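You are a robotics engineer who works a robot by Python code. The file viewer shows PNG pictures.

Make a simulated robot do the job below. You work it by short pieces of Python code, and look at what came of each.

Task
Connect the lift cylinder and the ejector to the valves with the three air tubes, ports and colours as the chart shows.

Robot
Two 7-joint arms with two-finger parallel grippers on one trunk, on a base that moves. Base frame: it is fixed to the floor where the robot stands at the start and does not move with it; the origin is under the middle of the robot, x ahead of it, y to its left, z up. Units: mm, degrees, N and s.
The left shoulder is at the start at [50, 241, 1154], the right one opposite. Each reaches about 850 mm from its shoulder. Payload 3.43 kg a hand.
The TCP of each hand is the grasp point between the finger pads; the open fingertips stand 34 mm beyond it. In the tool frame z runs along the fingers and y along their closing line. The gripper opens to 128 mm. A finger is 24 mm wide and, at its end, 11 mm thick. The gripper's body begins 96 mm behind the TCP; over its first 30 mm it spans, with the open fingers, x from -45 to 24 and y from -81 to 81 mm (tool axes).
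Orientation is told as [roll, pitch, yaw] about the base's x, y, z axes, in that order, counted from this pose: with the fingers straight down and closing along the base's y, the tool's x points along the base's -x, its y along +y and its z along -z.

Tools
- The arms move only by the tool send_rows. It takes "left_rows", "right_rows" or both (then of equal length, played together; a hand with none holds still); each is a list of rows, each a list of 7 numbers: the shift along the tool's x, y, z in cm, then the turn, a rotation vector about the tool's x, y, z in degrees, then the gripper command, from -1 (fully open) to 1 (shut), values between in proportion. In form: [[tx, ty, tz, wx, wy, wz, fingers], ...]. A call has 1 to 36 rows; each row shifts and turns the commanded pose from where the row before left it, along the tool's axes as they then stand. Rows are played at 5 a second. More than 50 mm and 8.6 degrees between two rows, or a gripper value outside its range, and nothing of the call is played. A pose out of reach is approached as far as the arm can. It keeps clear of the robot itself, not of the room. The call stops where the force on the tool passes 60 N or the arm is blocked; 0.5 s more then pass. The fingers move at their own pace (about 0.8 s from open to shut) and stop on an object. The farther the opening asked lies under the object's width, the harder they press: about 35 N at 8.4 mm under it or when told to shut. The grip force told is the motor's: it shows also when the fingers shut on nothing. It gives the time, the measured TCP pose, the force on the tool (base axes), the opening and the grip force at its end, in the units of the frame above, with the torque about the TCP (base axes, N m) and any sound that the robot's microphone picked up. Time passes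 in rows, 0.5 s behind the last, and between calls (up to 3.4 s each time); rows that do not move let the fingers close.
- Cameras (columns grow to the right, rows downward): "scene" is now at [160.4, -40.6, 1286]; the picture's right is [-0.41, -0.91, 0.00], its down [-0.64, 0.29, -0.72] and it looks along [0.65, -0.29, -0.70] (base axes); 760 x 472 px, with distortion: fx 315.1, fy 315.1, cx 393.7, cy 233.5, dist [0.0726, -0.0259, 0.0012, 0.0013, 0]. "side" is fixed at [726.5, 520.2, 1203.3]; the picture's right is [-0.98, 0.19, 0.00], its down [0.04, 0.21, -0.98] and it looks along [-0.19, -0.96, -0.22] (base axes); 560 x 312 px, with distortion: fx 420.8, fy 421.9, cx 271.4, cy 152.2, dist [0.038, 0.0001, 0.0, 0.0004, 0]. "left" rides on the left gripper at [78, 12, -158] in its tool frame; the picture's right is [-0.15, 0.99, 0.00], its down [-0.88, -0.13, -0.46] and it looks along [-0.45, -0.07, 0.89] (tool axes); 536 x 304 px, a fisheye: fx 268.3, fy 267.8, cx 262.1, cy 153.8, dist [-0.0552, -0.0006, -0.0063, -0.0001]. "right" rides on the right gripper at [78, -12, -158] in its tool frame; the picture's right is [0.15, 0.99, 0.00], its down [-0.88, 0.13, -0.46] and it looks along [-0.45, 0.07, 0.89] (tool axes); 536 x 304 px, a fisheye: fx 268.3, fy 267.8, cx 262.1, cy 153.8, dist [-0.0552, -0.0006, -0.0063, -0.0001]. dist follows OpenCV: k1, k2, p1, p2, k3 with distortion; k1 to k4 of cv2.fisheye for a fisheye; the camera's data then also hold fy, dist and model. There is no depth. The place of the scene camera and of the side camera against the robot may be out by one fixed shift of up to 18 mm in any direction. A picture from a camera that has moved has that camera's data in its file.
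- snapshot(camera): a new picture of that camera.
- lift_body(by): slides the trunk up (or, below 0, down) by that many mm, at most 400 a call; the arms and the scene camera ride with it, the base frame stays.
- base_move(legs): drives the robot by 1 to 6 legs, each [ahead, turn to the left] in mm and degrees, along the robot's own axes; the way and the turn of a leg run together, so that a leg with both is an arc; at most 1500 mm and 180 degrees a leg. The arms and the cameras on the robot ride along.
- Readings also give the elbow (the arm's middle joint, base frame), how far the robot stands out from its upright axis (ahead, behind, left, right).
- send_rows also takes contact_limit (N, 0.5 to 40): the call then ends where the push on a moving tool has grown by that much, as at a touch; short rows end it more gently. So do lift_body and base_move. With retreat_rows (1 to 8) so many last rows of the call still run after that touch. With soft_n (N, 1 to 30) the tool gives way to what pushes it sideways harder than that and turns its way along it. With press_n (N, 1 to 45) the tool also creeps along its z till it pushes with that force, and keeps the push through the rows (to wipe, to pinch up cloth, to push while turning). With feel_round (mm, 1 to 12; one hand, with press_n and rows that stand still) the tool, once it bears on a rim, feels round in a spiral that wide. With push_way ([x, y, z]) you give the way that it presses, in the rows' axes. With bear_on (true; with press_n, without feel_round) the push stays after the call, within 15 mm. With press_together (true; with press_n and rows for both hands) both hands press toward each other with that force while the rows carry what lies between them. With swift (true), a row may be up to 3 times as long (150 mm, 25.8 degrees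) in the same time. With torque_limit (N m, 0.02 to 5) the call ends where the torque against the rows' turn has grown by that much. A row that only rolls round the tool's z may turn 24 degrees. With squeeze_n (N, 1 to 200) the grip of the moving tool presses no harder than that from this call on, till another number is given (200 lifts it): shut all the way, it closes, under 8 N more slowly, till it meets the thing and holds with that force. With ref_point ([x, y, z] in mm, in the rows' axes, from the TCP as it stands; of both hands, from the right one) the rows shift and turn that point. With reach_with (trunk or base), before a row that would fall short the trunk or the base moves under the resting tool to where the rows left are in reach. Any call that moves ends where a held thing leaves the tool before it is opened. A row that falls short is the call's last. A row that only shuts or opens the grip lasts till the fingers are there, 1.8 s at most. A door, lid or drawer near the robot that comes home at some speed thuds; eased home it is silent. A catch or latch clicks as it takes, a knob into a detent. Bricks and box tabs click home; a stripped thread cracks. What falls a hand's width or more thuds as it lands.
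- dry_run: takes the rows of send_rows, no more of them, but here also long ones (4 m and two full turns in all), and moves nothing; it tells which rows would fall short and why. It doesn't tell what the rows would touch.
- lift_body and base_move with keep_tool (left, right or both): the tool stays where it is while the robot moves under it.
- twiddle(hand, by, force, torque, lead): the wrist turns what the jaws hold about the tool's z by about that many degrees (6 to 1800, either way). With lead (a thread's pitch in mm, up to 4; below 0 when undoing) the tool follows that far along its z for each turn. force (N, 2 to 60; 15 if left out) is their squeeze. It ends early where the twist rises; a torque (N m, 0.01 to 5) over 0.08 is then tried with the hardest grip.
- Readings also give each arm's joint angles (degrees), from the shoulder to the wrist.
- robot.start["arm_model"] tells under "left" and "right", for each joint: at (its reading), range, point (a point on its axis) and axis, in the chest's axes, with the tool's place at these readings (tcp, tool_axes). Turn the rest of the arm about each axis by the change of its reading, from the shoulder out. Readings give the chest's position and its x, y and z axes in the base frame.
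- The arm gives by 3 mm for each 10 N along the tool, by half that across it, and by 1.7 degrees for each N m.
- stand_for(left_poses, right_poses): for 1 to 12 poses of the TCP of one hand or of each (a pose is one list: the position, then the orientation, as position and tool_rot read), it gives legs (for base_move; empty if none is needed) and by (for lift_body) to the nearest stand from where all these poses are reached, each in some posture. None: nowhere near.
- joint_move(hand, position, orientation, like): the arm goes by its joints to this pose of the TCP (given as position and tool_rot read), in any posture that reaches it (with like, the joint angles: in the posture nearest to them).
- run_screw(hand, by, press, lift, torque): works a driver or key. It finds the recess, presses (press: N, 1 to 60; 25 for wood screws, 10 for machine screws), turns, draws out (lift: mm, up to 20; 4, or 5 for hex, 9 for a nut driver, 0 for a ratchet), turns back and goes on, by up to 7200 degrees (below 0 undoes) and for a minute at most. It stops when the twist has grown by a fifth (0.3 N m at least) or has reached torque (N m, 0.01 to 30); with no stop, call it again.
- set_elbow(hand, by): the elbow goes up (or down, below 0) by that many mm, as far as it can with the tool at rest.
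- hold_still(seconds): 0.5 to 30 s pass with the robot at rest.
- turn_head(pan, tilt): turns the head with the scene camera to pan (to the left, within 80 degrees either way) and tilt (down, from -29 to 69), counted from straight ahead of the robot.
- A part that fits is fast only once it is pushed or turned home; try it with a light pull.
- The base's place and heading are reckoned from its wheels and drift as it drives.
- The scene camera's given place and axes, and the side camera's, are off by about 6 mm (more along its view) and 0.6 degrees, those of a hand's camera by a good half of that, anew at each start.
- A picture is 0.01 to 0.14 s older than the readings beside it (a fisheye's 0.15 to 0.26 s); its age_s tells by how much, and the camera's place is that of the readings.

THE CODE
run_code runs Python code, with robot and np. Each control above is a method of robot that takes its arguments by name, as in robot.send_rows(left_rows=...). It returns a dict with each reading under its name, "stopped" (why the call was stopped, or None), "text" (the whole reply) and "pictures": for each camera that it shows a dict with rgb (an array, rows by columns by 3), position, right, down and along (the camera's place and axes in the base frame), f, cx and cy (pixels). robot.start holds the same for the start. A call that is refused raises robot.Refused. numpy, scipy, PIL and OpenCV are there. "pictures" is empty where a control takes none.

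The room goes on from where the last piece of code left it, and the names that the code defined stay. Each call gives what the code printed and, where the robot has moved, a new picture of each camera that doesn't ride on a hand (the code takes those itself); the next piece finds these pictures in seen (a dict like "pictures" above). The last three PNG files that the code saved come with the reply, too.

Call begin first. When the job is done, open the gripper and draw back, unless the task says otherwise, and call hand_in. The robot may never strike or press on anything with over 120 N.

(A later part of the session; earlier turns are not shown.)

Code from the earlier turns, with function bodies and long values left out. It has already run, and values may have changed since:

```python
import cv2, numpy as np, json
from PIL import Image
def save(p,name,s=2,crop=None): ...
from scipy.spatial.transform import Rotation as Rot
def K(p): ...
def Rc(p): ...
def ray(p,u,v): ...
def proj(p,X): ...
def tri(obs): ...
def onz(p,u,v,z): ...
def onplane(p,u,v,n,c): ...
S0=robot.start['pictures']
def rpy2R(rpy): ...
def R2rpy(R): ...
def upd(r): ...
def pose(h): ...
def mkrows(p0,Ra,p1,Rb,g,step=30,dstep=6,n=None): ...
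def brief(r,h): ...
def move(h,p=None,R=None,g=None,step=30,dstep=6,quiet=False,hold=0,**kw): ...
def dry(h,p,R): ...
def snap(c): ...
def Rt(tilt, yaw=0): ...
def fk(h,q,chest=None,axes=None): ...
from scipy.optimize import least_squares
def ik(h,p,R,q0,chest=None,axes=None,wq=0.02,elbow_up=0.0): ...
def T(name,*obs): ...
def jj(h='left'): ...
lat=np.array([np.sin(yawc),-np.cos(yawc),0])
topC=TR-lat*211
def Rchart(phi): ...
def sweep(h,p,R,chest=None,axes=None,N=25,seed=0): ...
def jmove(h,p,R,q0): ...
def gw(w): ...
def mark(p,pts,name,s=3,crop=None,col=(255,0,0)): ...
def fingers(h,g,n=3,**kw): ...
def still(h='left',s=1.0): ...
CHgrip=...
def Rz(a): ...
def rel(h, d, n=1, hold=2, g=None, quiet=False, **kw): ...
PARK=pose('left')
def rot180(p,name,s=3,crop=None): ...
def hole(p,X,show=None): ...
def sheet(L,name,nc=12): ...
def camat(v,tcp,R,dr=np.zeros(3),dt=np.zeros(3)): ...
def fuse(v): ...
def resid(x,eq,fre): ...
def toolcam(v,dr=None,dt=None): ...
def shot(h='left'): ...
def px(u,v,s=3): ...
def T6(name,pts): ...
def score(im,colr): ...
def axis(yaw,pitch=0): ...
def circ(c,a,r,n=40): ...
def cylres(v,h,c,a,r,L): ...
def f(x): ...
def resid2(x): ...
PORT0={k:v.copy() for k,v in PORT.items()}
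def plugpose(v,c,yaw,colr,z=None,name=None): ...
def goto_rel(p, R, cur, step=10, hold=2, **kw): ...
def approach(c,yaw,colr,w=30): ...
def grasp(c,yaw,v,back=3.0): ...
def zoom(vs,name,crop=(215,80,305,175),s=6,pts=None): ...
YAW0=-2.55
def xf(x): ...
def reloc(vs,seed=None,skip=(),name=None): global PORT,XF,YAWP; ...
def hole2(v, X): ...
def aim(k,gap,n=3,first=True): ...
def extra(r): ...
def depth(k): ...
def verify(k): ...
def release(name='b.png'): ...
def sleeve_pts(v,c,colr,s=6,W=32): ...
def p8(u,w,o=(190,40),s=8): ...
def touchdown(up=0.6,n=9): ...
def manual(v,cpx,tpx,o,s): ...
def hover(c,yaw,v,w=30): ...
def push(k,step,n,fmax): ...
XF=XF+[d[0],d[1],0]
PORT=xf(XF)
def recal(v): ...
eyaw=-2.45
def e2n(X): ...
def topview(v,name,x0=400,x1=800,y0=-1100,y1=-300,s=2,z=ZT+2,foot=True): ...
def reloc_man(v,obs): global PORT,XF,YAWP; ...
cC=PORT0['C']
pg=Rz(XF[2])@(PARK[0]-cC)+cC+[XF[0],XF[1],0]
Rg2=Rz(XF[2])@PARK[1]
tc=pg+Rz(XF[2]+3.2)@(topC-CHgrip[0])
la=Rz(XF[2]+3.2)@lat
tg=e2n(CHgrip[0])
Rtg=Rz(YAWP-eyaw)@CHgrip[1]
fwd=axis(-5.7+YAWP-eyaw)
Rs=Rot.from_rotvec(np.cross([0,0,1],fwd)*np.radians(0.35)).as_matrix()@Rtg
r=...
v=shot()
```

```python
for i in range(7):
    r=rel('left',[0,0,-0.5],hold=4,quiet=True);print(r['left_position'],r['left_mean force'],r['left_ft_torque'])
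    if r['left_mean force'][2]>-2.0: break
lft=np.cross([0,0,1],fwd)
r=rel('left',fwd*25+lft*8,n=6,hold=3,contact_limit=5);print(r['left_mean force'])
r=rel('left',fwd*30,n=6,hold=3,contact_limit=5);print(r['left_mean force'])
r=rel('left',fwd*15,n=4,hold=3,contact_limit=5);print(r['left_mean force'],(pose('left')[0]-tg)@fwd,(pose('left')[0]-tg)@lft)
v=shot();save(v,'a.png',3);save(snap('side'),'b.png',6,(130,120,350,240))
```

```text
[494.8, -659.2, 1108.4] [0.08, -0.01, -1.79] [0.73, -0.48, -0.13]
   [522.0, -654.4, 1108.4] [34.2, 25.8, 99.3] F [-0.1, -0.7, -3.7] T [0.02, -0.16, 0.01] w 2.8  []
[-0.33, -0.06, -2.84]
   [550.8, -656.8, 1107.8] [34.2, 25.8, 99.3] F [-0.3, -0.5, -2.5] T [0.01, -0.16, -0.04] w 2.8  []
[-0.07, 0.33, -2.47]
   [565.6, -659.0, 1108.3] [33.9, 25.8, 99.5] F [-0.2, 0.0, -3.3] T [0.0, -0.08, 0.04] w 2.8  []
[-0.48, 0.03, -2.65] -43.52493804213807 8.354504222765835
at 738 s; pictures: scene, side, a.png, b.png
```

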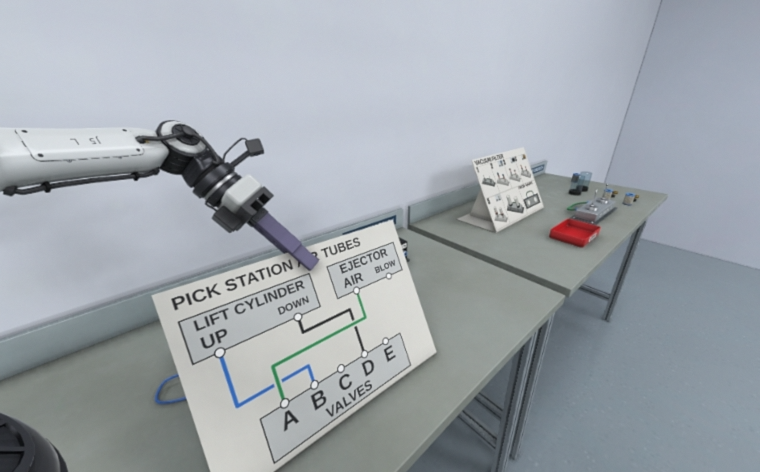

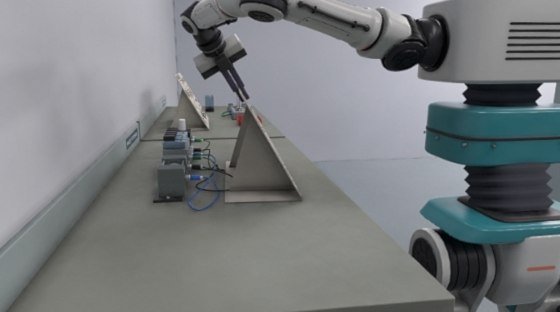

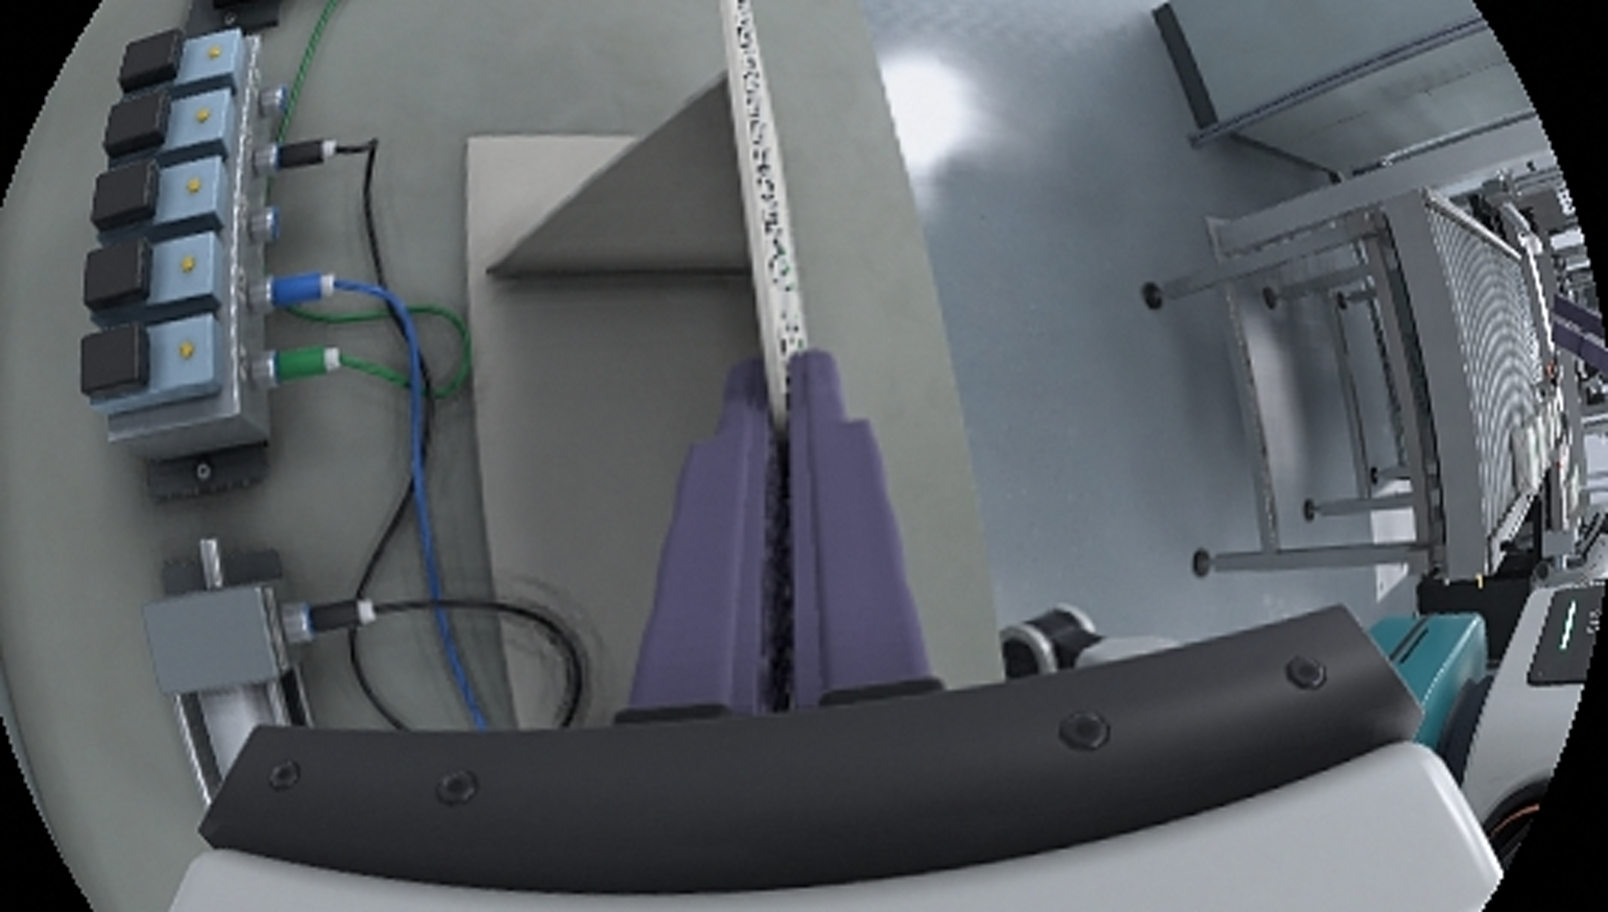

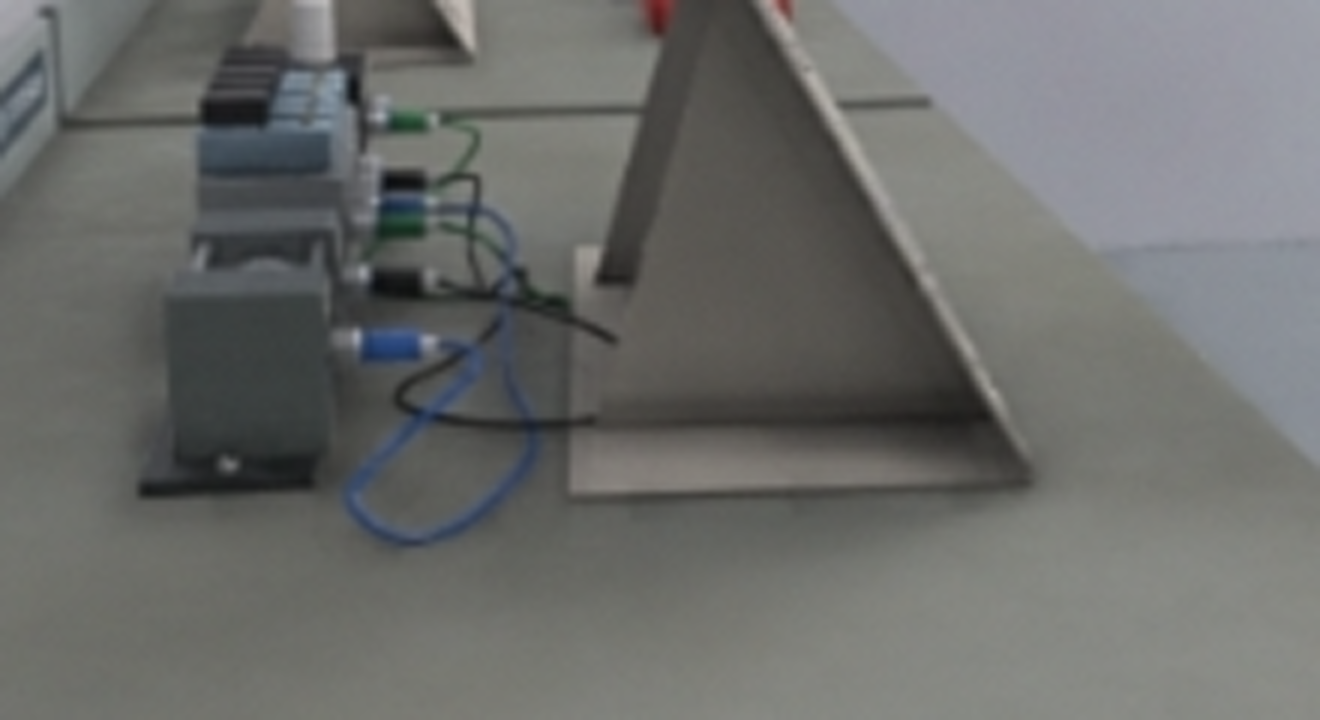

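```python
r=rel('left',fwd*14,n=4,hold=3,contact_limit=4);print(r['left_mean force'])
r=rel('left',fwd*13-lft*2,n=4,hold=3,contact_limit=4);print(r['left_mean force'],(pose('left')[0]-tg)@fwd,(pose('left')[0]-tg)@lft)
v=shot();save(v,'a.png',3);save(snap('side'),'b.png',6,(130,120,350,240))
```

```text
[578.9, -662.0, 1108.1] [33.9, 25.8, 99.5] F [0.3, -0.2, -3.9] T [0.06, -0.11, -0.01] w 2.8  []
[-0.17, 0.04, -2.5]
   [592.5, -665.6, 1108.5] [33.8, 25.8, 99.5] F [0.0, -0.2, -3.6] T [0.05, -0.15, 0.01] w 2.8  []
[-0.04, 0.1, -2.99] -16.009757044218414 5.178844503633405
at 741 s; pictures: scene, side, a.png, b.png
```

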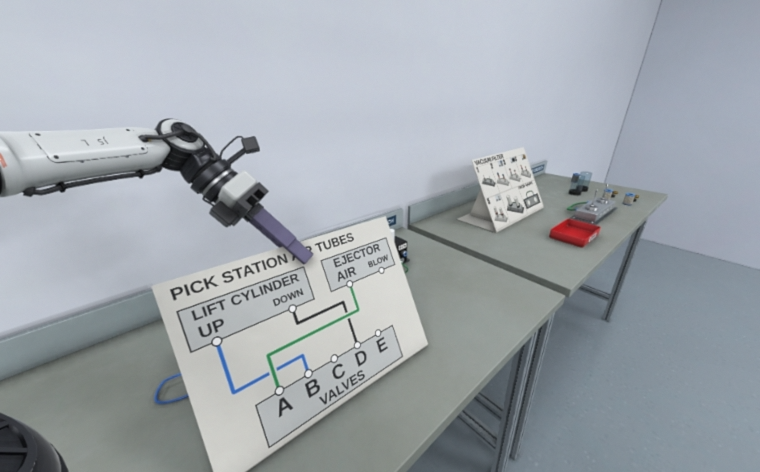

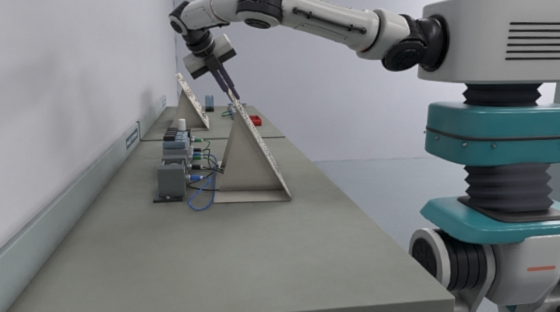

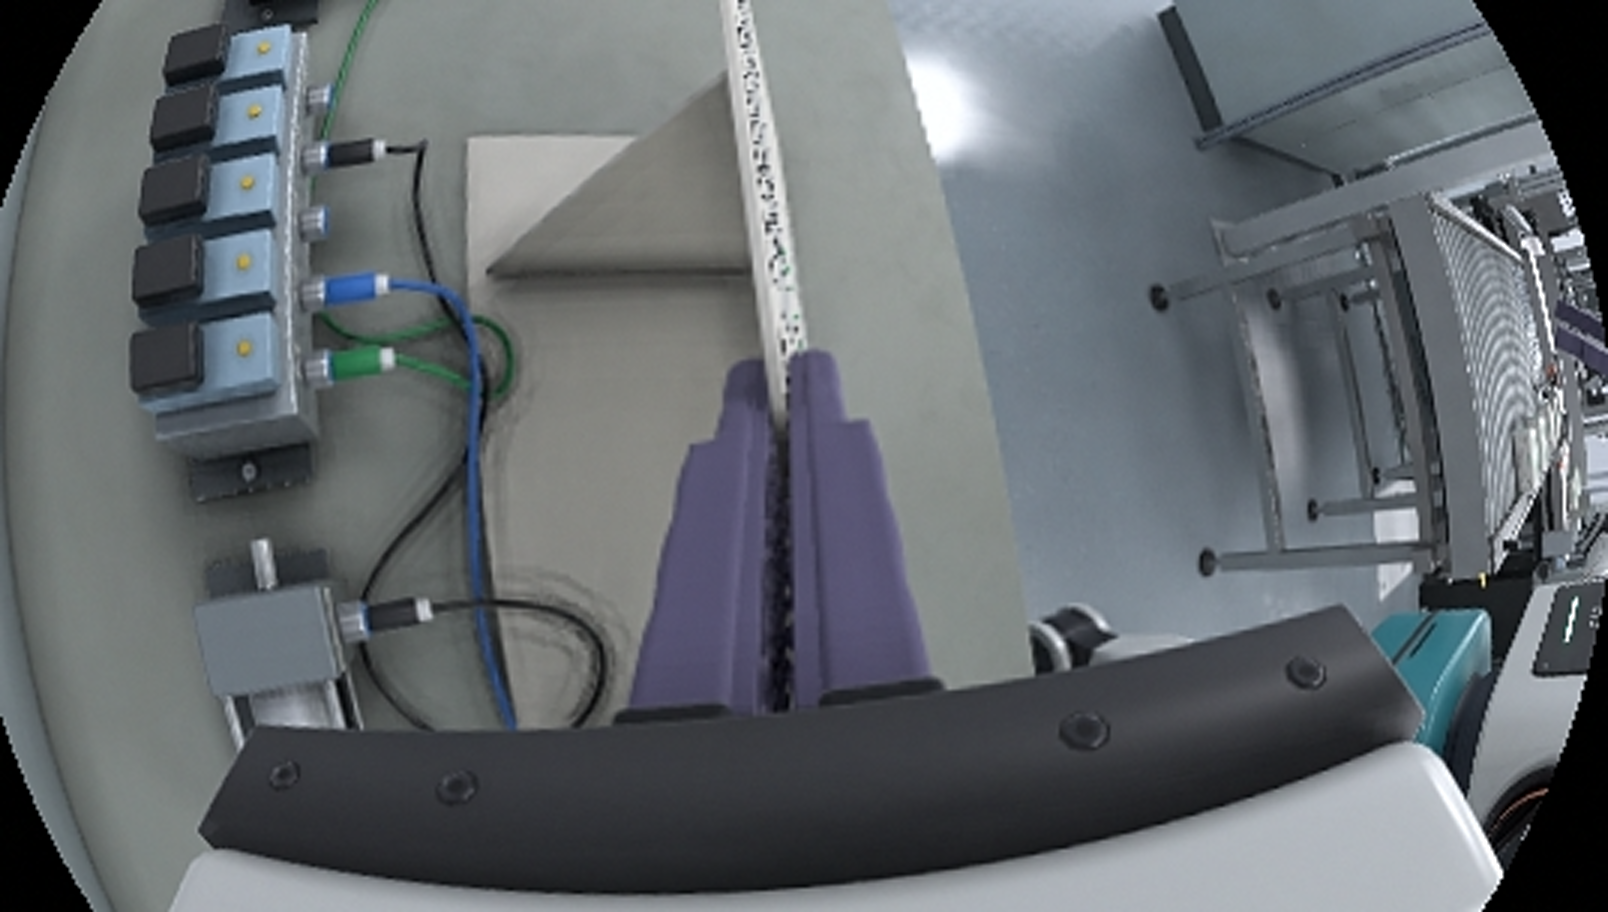

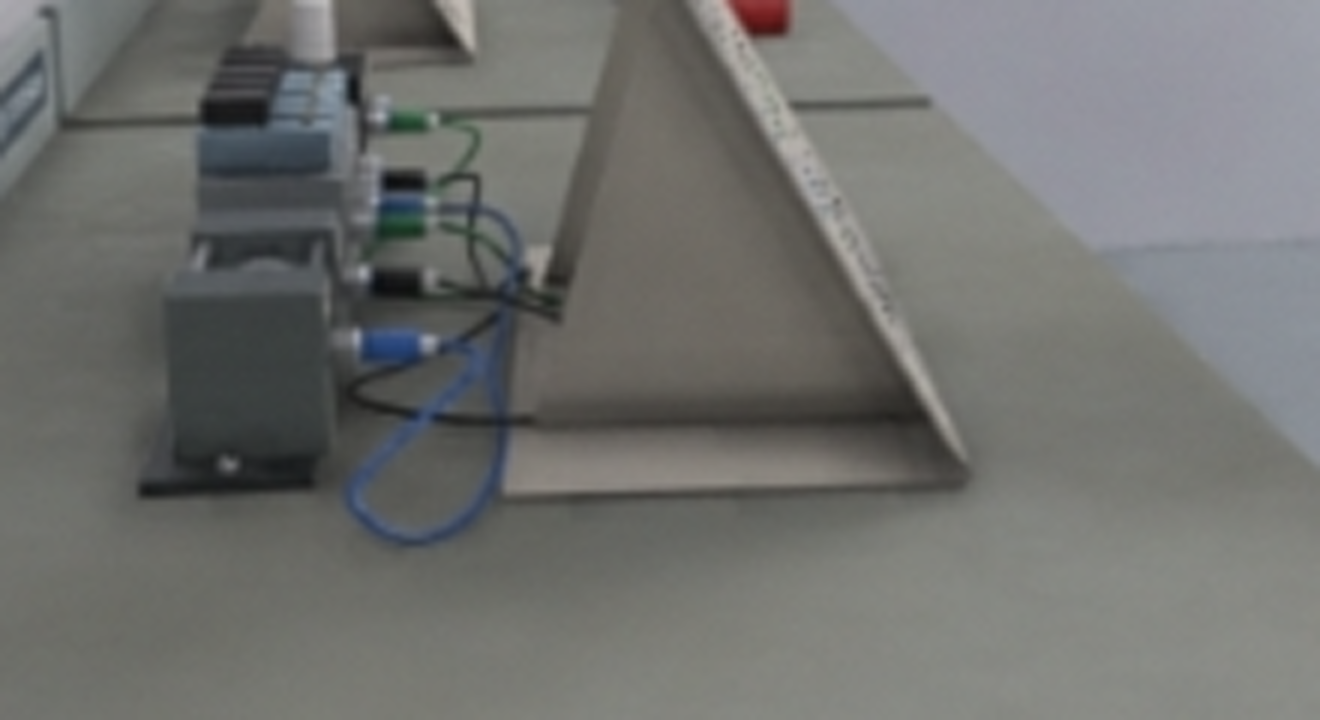

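```python
for i in range(8):
    r=rel('left',[0,0,-0.5],hold=4,quiet=True);print(r['left_position'],r['left_mean force'],r['left_ft_torque'])
    if r['left_mean force'][2]>-0.8: break
fingers('left',gw(40))
p,R=pose('left')
r=move('left',p-R[:,2]*90,R,step=15,hold=1);jj()
v=shot();save(v,'a.png',3)
sd=snap('side')
def cr(p): return cv2.resize(p['rgb'][70:230,130:320],None,fx=4,fy=4,interpolation=cv2.INTER_CUBIC)
Image.fromarray(np.hstack([cr(S0['side']),cr(sd)])).save('b.png')
```

```text
[592.7, -665.7, 1108.8] [-0.19, -0.05, -2.88] [0.01, -0.11, -0.03]
[592.7, -665.8, 1108.7] [0.08, 0.49, -2.69] [0.02, -0.15, 0.01]
[592.5, -665.6, 1108.2] [0.26, 0.25, -0.71] [0.0, -0.09, -0.04]
left t 745.6 pos [591.7, -665.5, 1107.7] rot [33.8, 25.9, 99.3] F [0.4, 0.1, -0.4] T [-0.01, 0.02, -0.06] w 39.9 gf 0.1 stop None
    left joints allow a turn about the tool's z of: [150.0, -250.0]
left t 747.4 pos [635.8, -624.7, 1175.8] rot [33.8, 26.0, 99.3] F [-1.6, 0.8, 0.1] T [0.01, 0.0, 0.0] w 39.9 gf 0.0 stop None
    left joints allow a turn about the tool's z of: [150.0, -250.0]
   q [41.6, 111.4, -42.2, 67.6, -34.9, 89.3, -29.3] elbow [570.9, -281.6, 1305.6] chest [38.0, -262.1, 1224.8] base [41.9, -259.9, -92.8]
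at 747 s; pictures: scene, side, a.png, b.png
```

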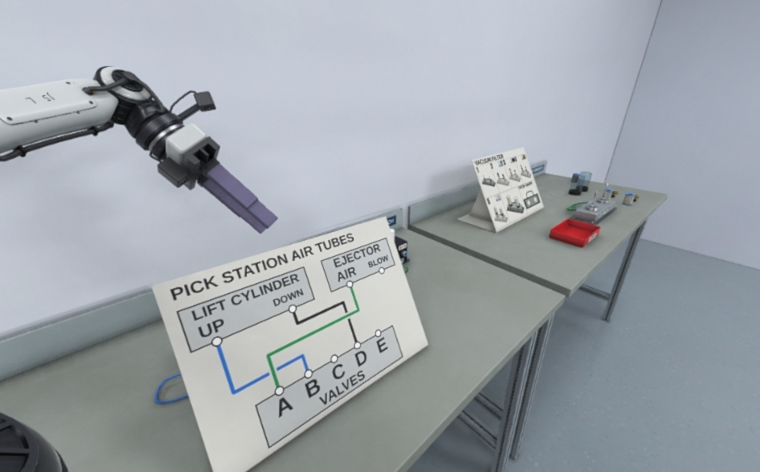

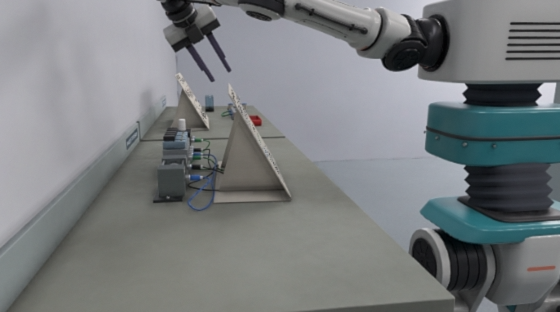

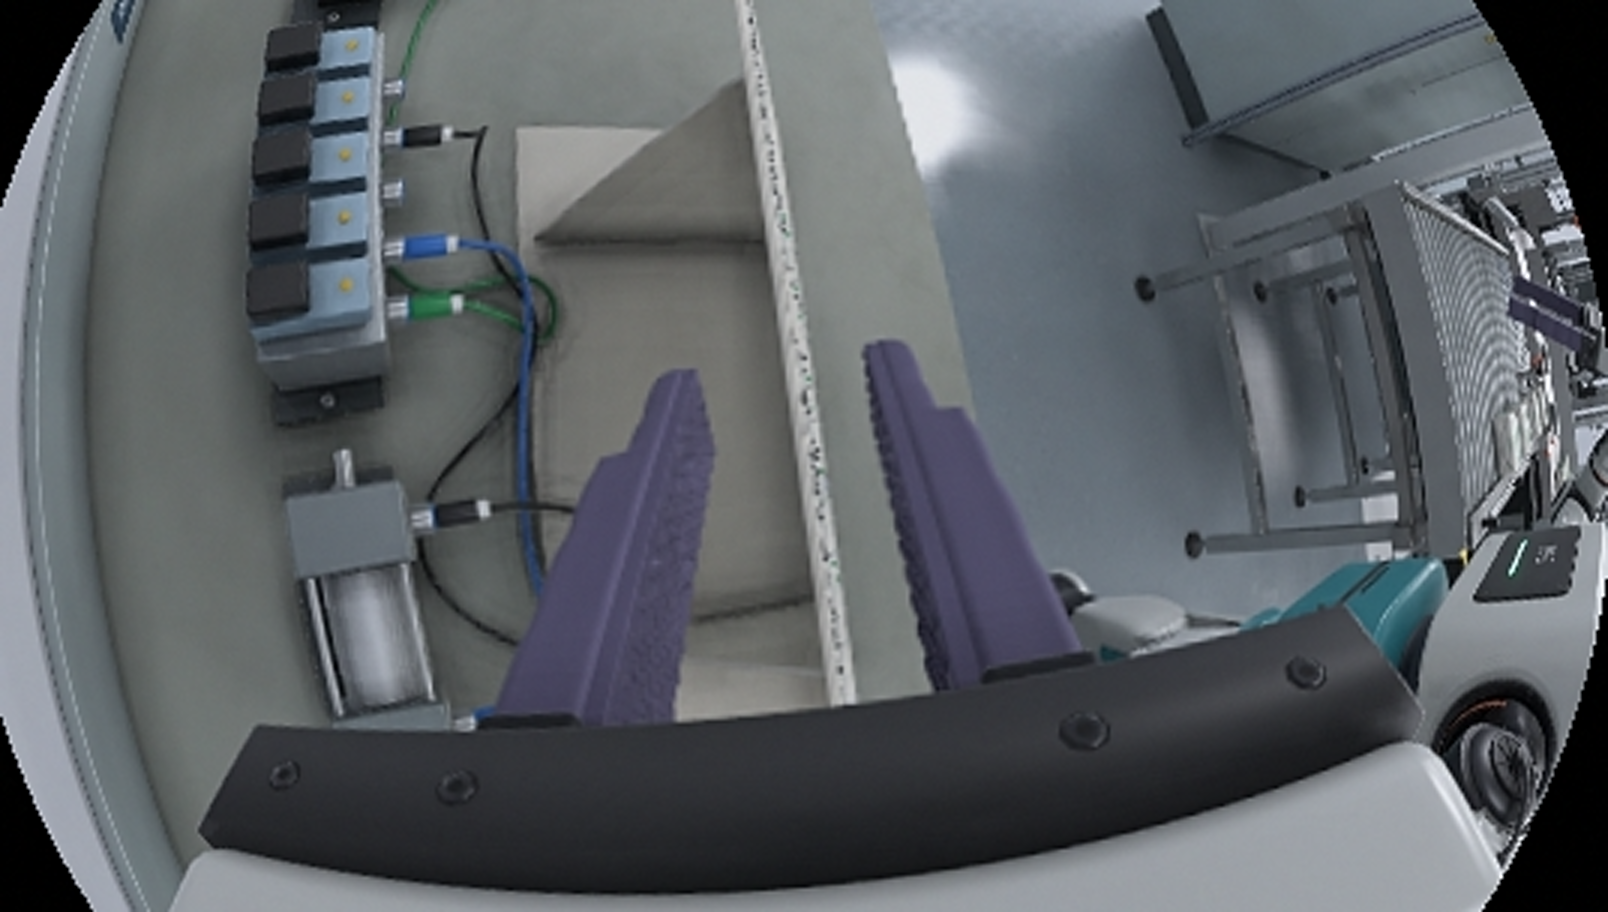

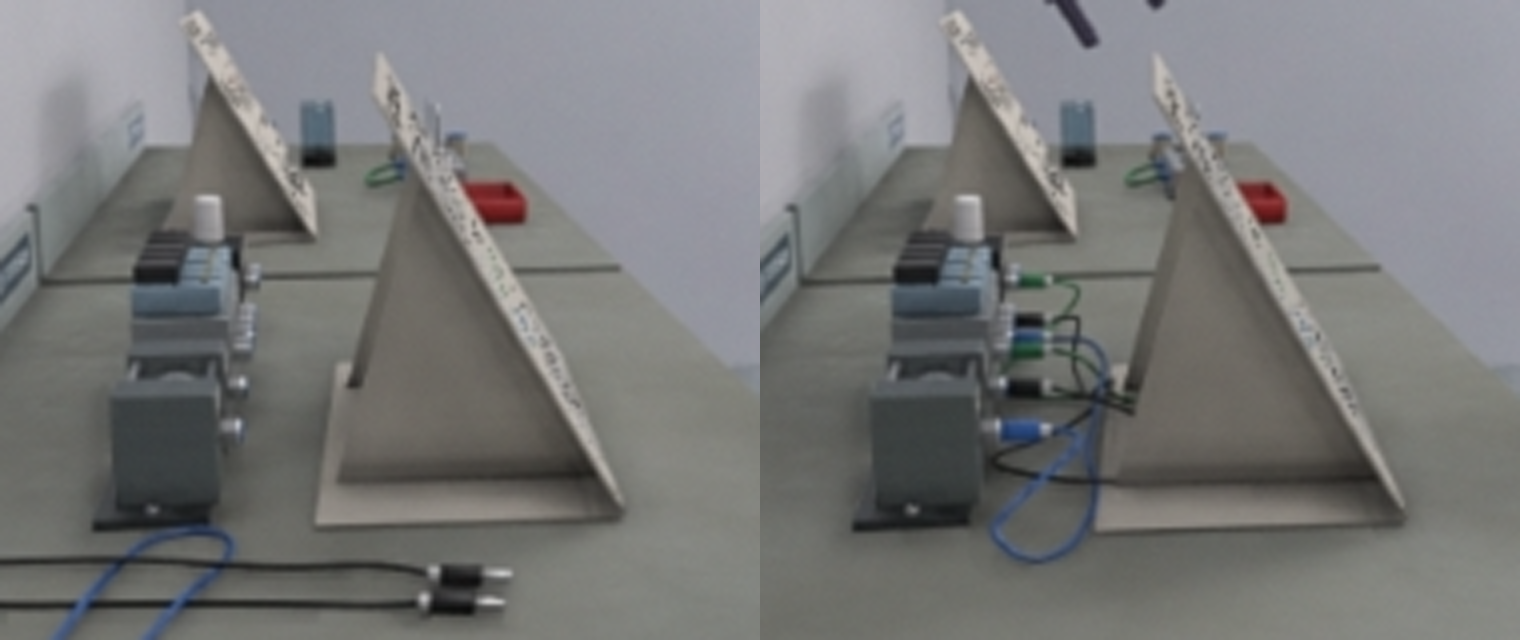

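```python
p,R=pose('left')
print(p)
r=move('left',p-R[:,2]*50,R)
print(pose('left')[0])
print(dry('left',[480,-600,1270],Rt(25,-95)))
```

```text
[ 635.8 -624.7 1175.8]
left t 748.2 pos [659.7, -601.6, 1213.6] rot [33.8, 26.0, 99.4] F [-0.8, -0.2, 0.2] T [0.02, -0.01, 0.01] w 39.9 gf 0.1 stop None
    left joints allow a turn about the tool's z of: [150.0, -250.0]
[ 659.7 -601.6 1213.6]
every row is in reach
{'stopped': None, 'text': 'every row is in reach', 'every row is in reach': '', 'pictures': {}}
at 748 s; pictures: scene, side
```

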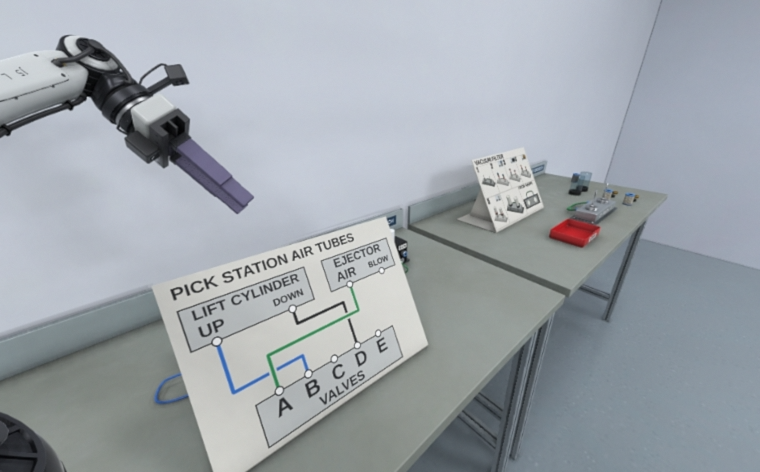

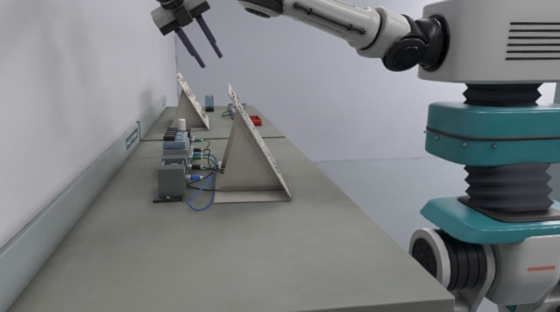

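```python
pl=snap('left')
save(pl,'last_left.png',2,None) if True else None
ps=snap('side')
from PIL import Image
Image.fromarray(ps['rgb']).crop((130,70,310,230)).resize((1080,960),Image.LANCZOS).save('last_side.png')
```

```text
at 748 s; pictures: last_left.png, last_side.png
```

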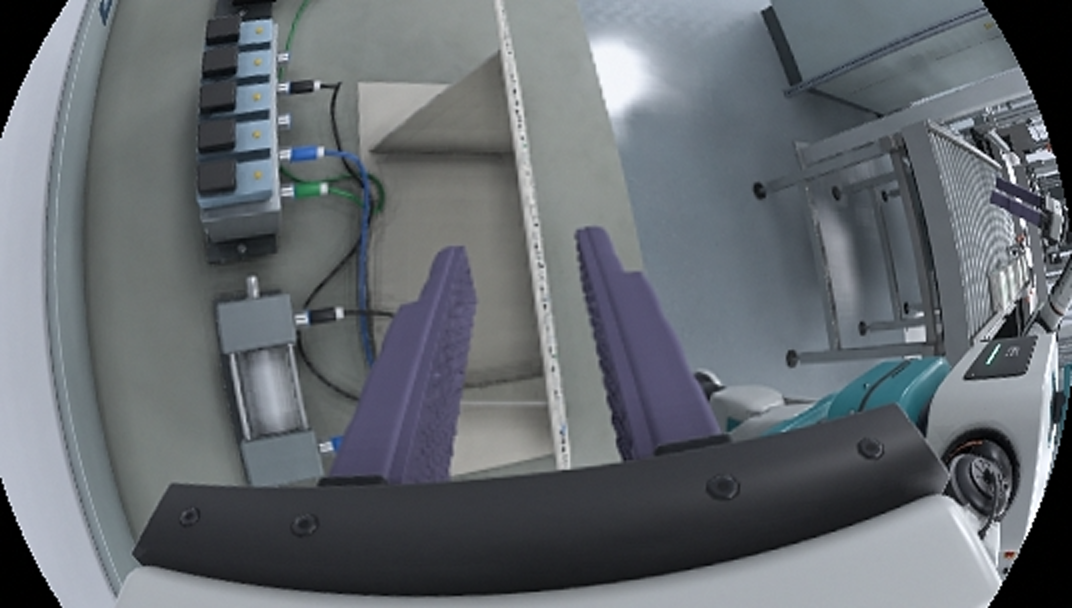

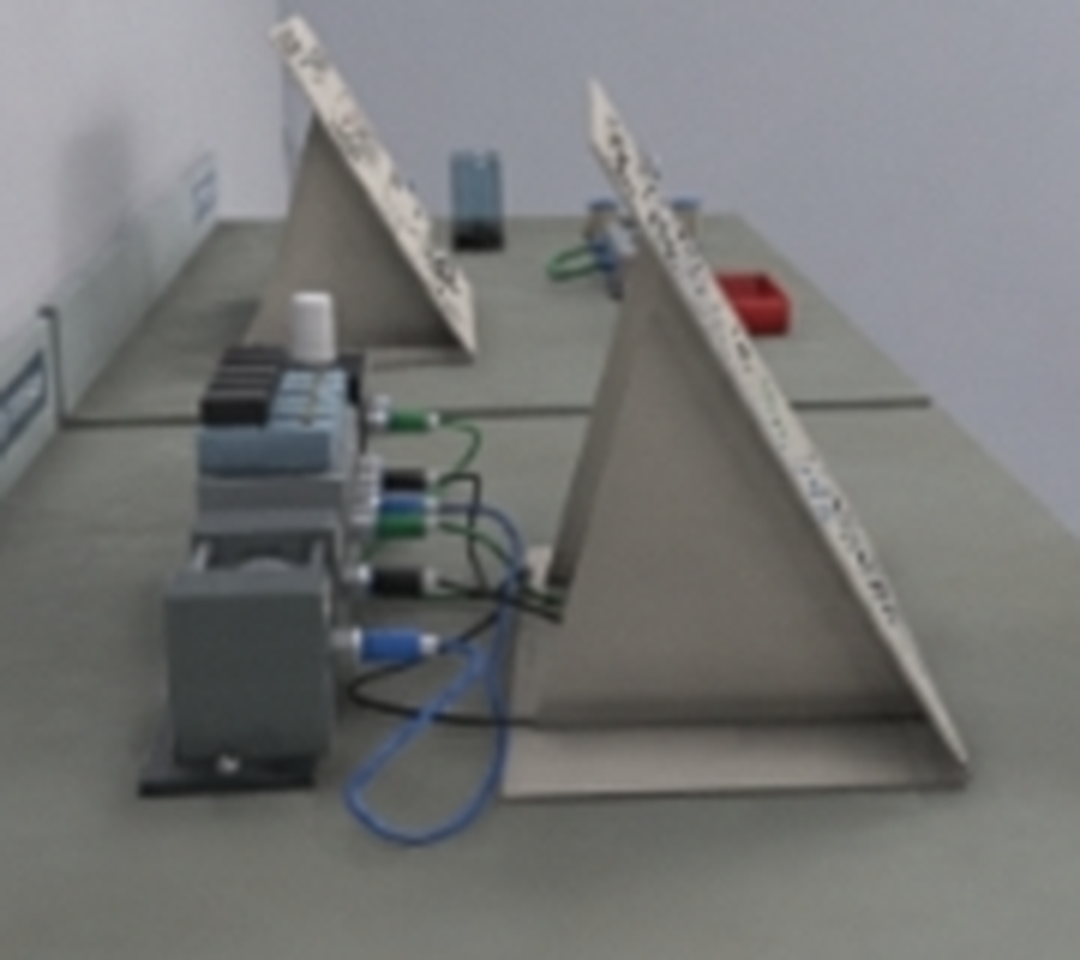

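```python
r=move('left',[480,-600,1270],Rt(25,-95))
r=fingers('left',-1.0,4)
print(pose('left')[0], pose('right')[0])
r=robot.hold_still(seconds=1.0)
print(r['text'][:1200])
```

```text
left t 750.1 pos [480.1, -599.9, 1270.8] rot [-0.2, 24.9, 85.1] F [0.9, 0.3, 0.1] T [0.0, 0.01, 0.03] w 39.9 gf 0.1 stop None
    left joints allow a turn about the tool's z of: [190.0, -180.0]
left t 752.4 pos [480.1, -600.0, 1270.8] rot [-0.1, 24.9, 85.1] F [0.1, 0.5, -1.4] T [0.02, 0.01, -0.02] w 128.2 gf 0.1 stop None
    left joints allow a turn about the tool's z of: [190.0, -180.0]
[ 480.1 -600.  1270.8] [-359.6 -598.8 1219.6]
t: 753.4
left_position: [480.1, -600.0, 1270.8]
left_tool_rot: [-0.1, 24.9, 85.1]
left_force: [0.4, 0.0, 1.1]
left_mean force: [-0.03, -0.02, 0.06]
left_ft_torque: [0.03, 0.01, 0.0]
left_grip_width: 128.2
left_gripper_force: 0.1
left_joint angles: [40.2, 132.9, -16.1, 110.7, -48.9, 79.7, 2.6]
left_elbow: [511.9, -213.0, 1395.1]
right_position: [-359.6, -598.8, 1219.6]
right_tool_rot: [0.3, 29.8, 100.0]
right_force: [-0.5, -0.4, 0.6]
right_mean force: [-0.04, 0.02, 0.05]
right_ft_torque: [0.0, 0.0, 0.0]
right_grip_width: 128.1
right_gripper_force: 0.1
right_joint angles: [146.6, 91.2, -100.5, 123.9, -75.7, 100.9, 23.8]
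right_elbow: [-515.1, -297.6, 1233.5]
trunk travel left (down, up): [-396.0, 6.0]
robot x, y, heading: [41.9, -259.9, -92.8]
stands out: [399.0, 280.0, 542.0, 613.0]
chest position: [39.0, -260.8, 1225.0]
chest axes: [[-0.0482, -0.9988, 0.0], [0.9988, -0.0482, 0.0], [0.0, 0.0, 1.0]]
head pan, tilt: [45.1, 25.0]
at 753 s; pictures: scene, side
```

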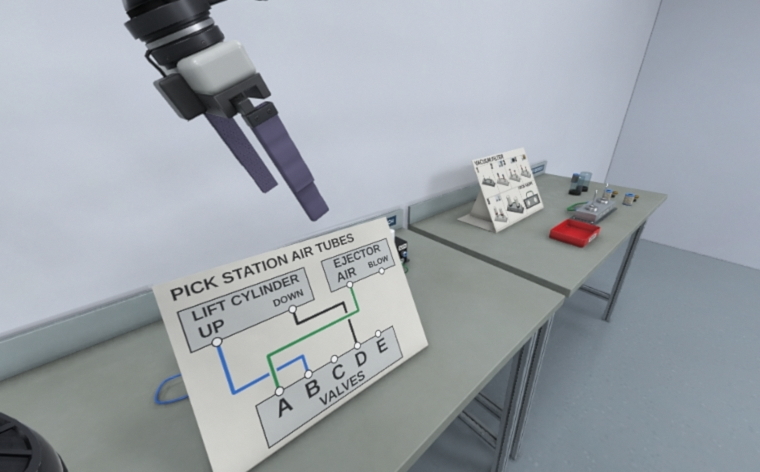

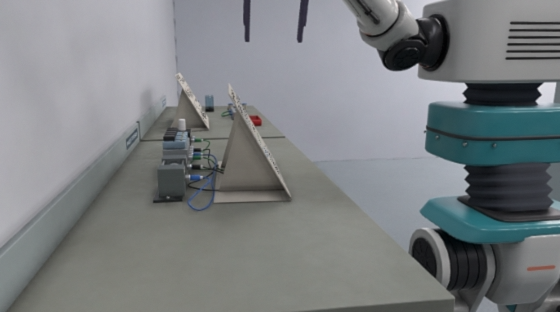

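Request:
hand_in()

```text
Handed in.
```

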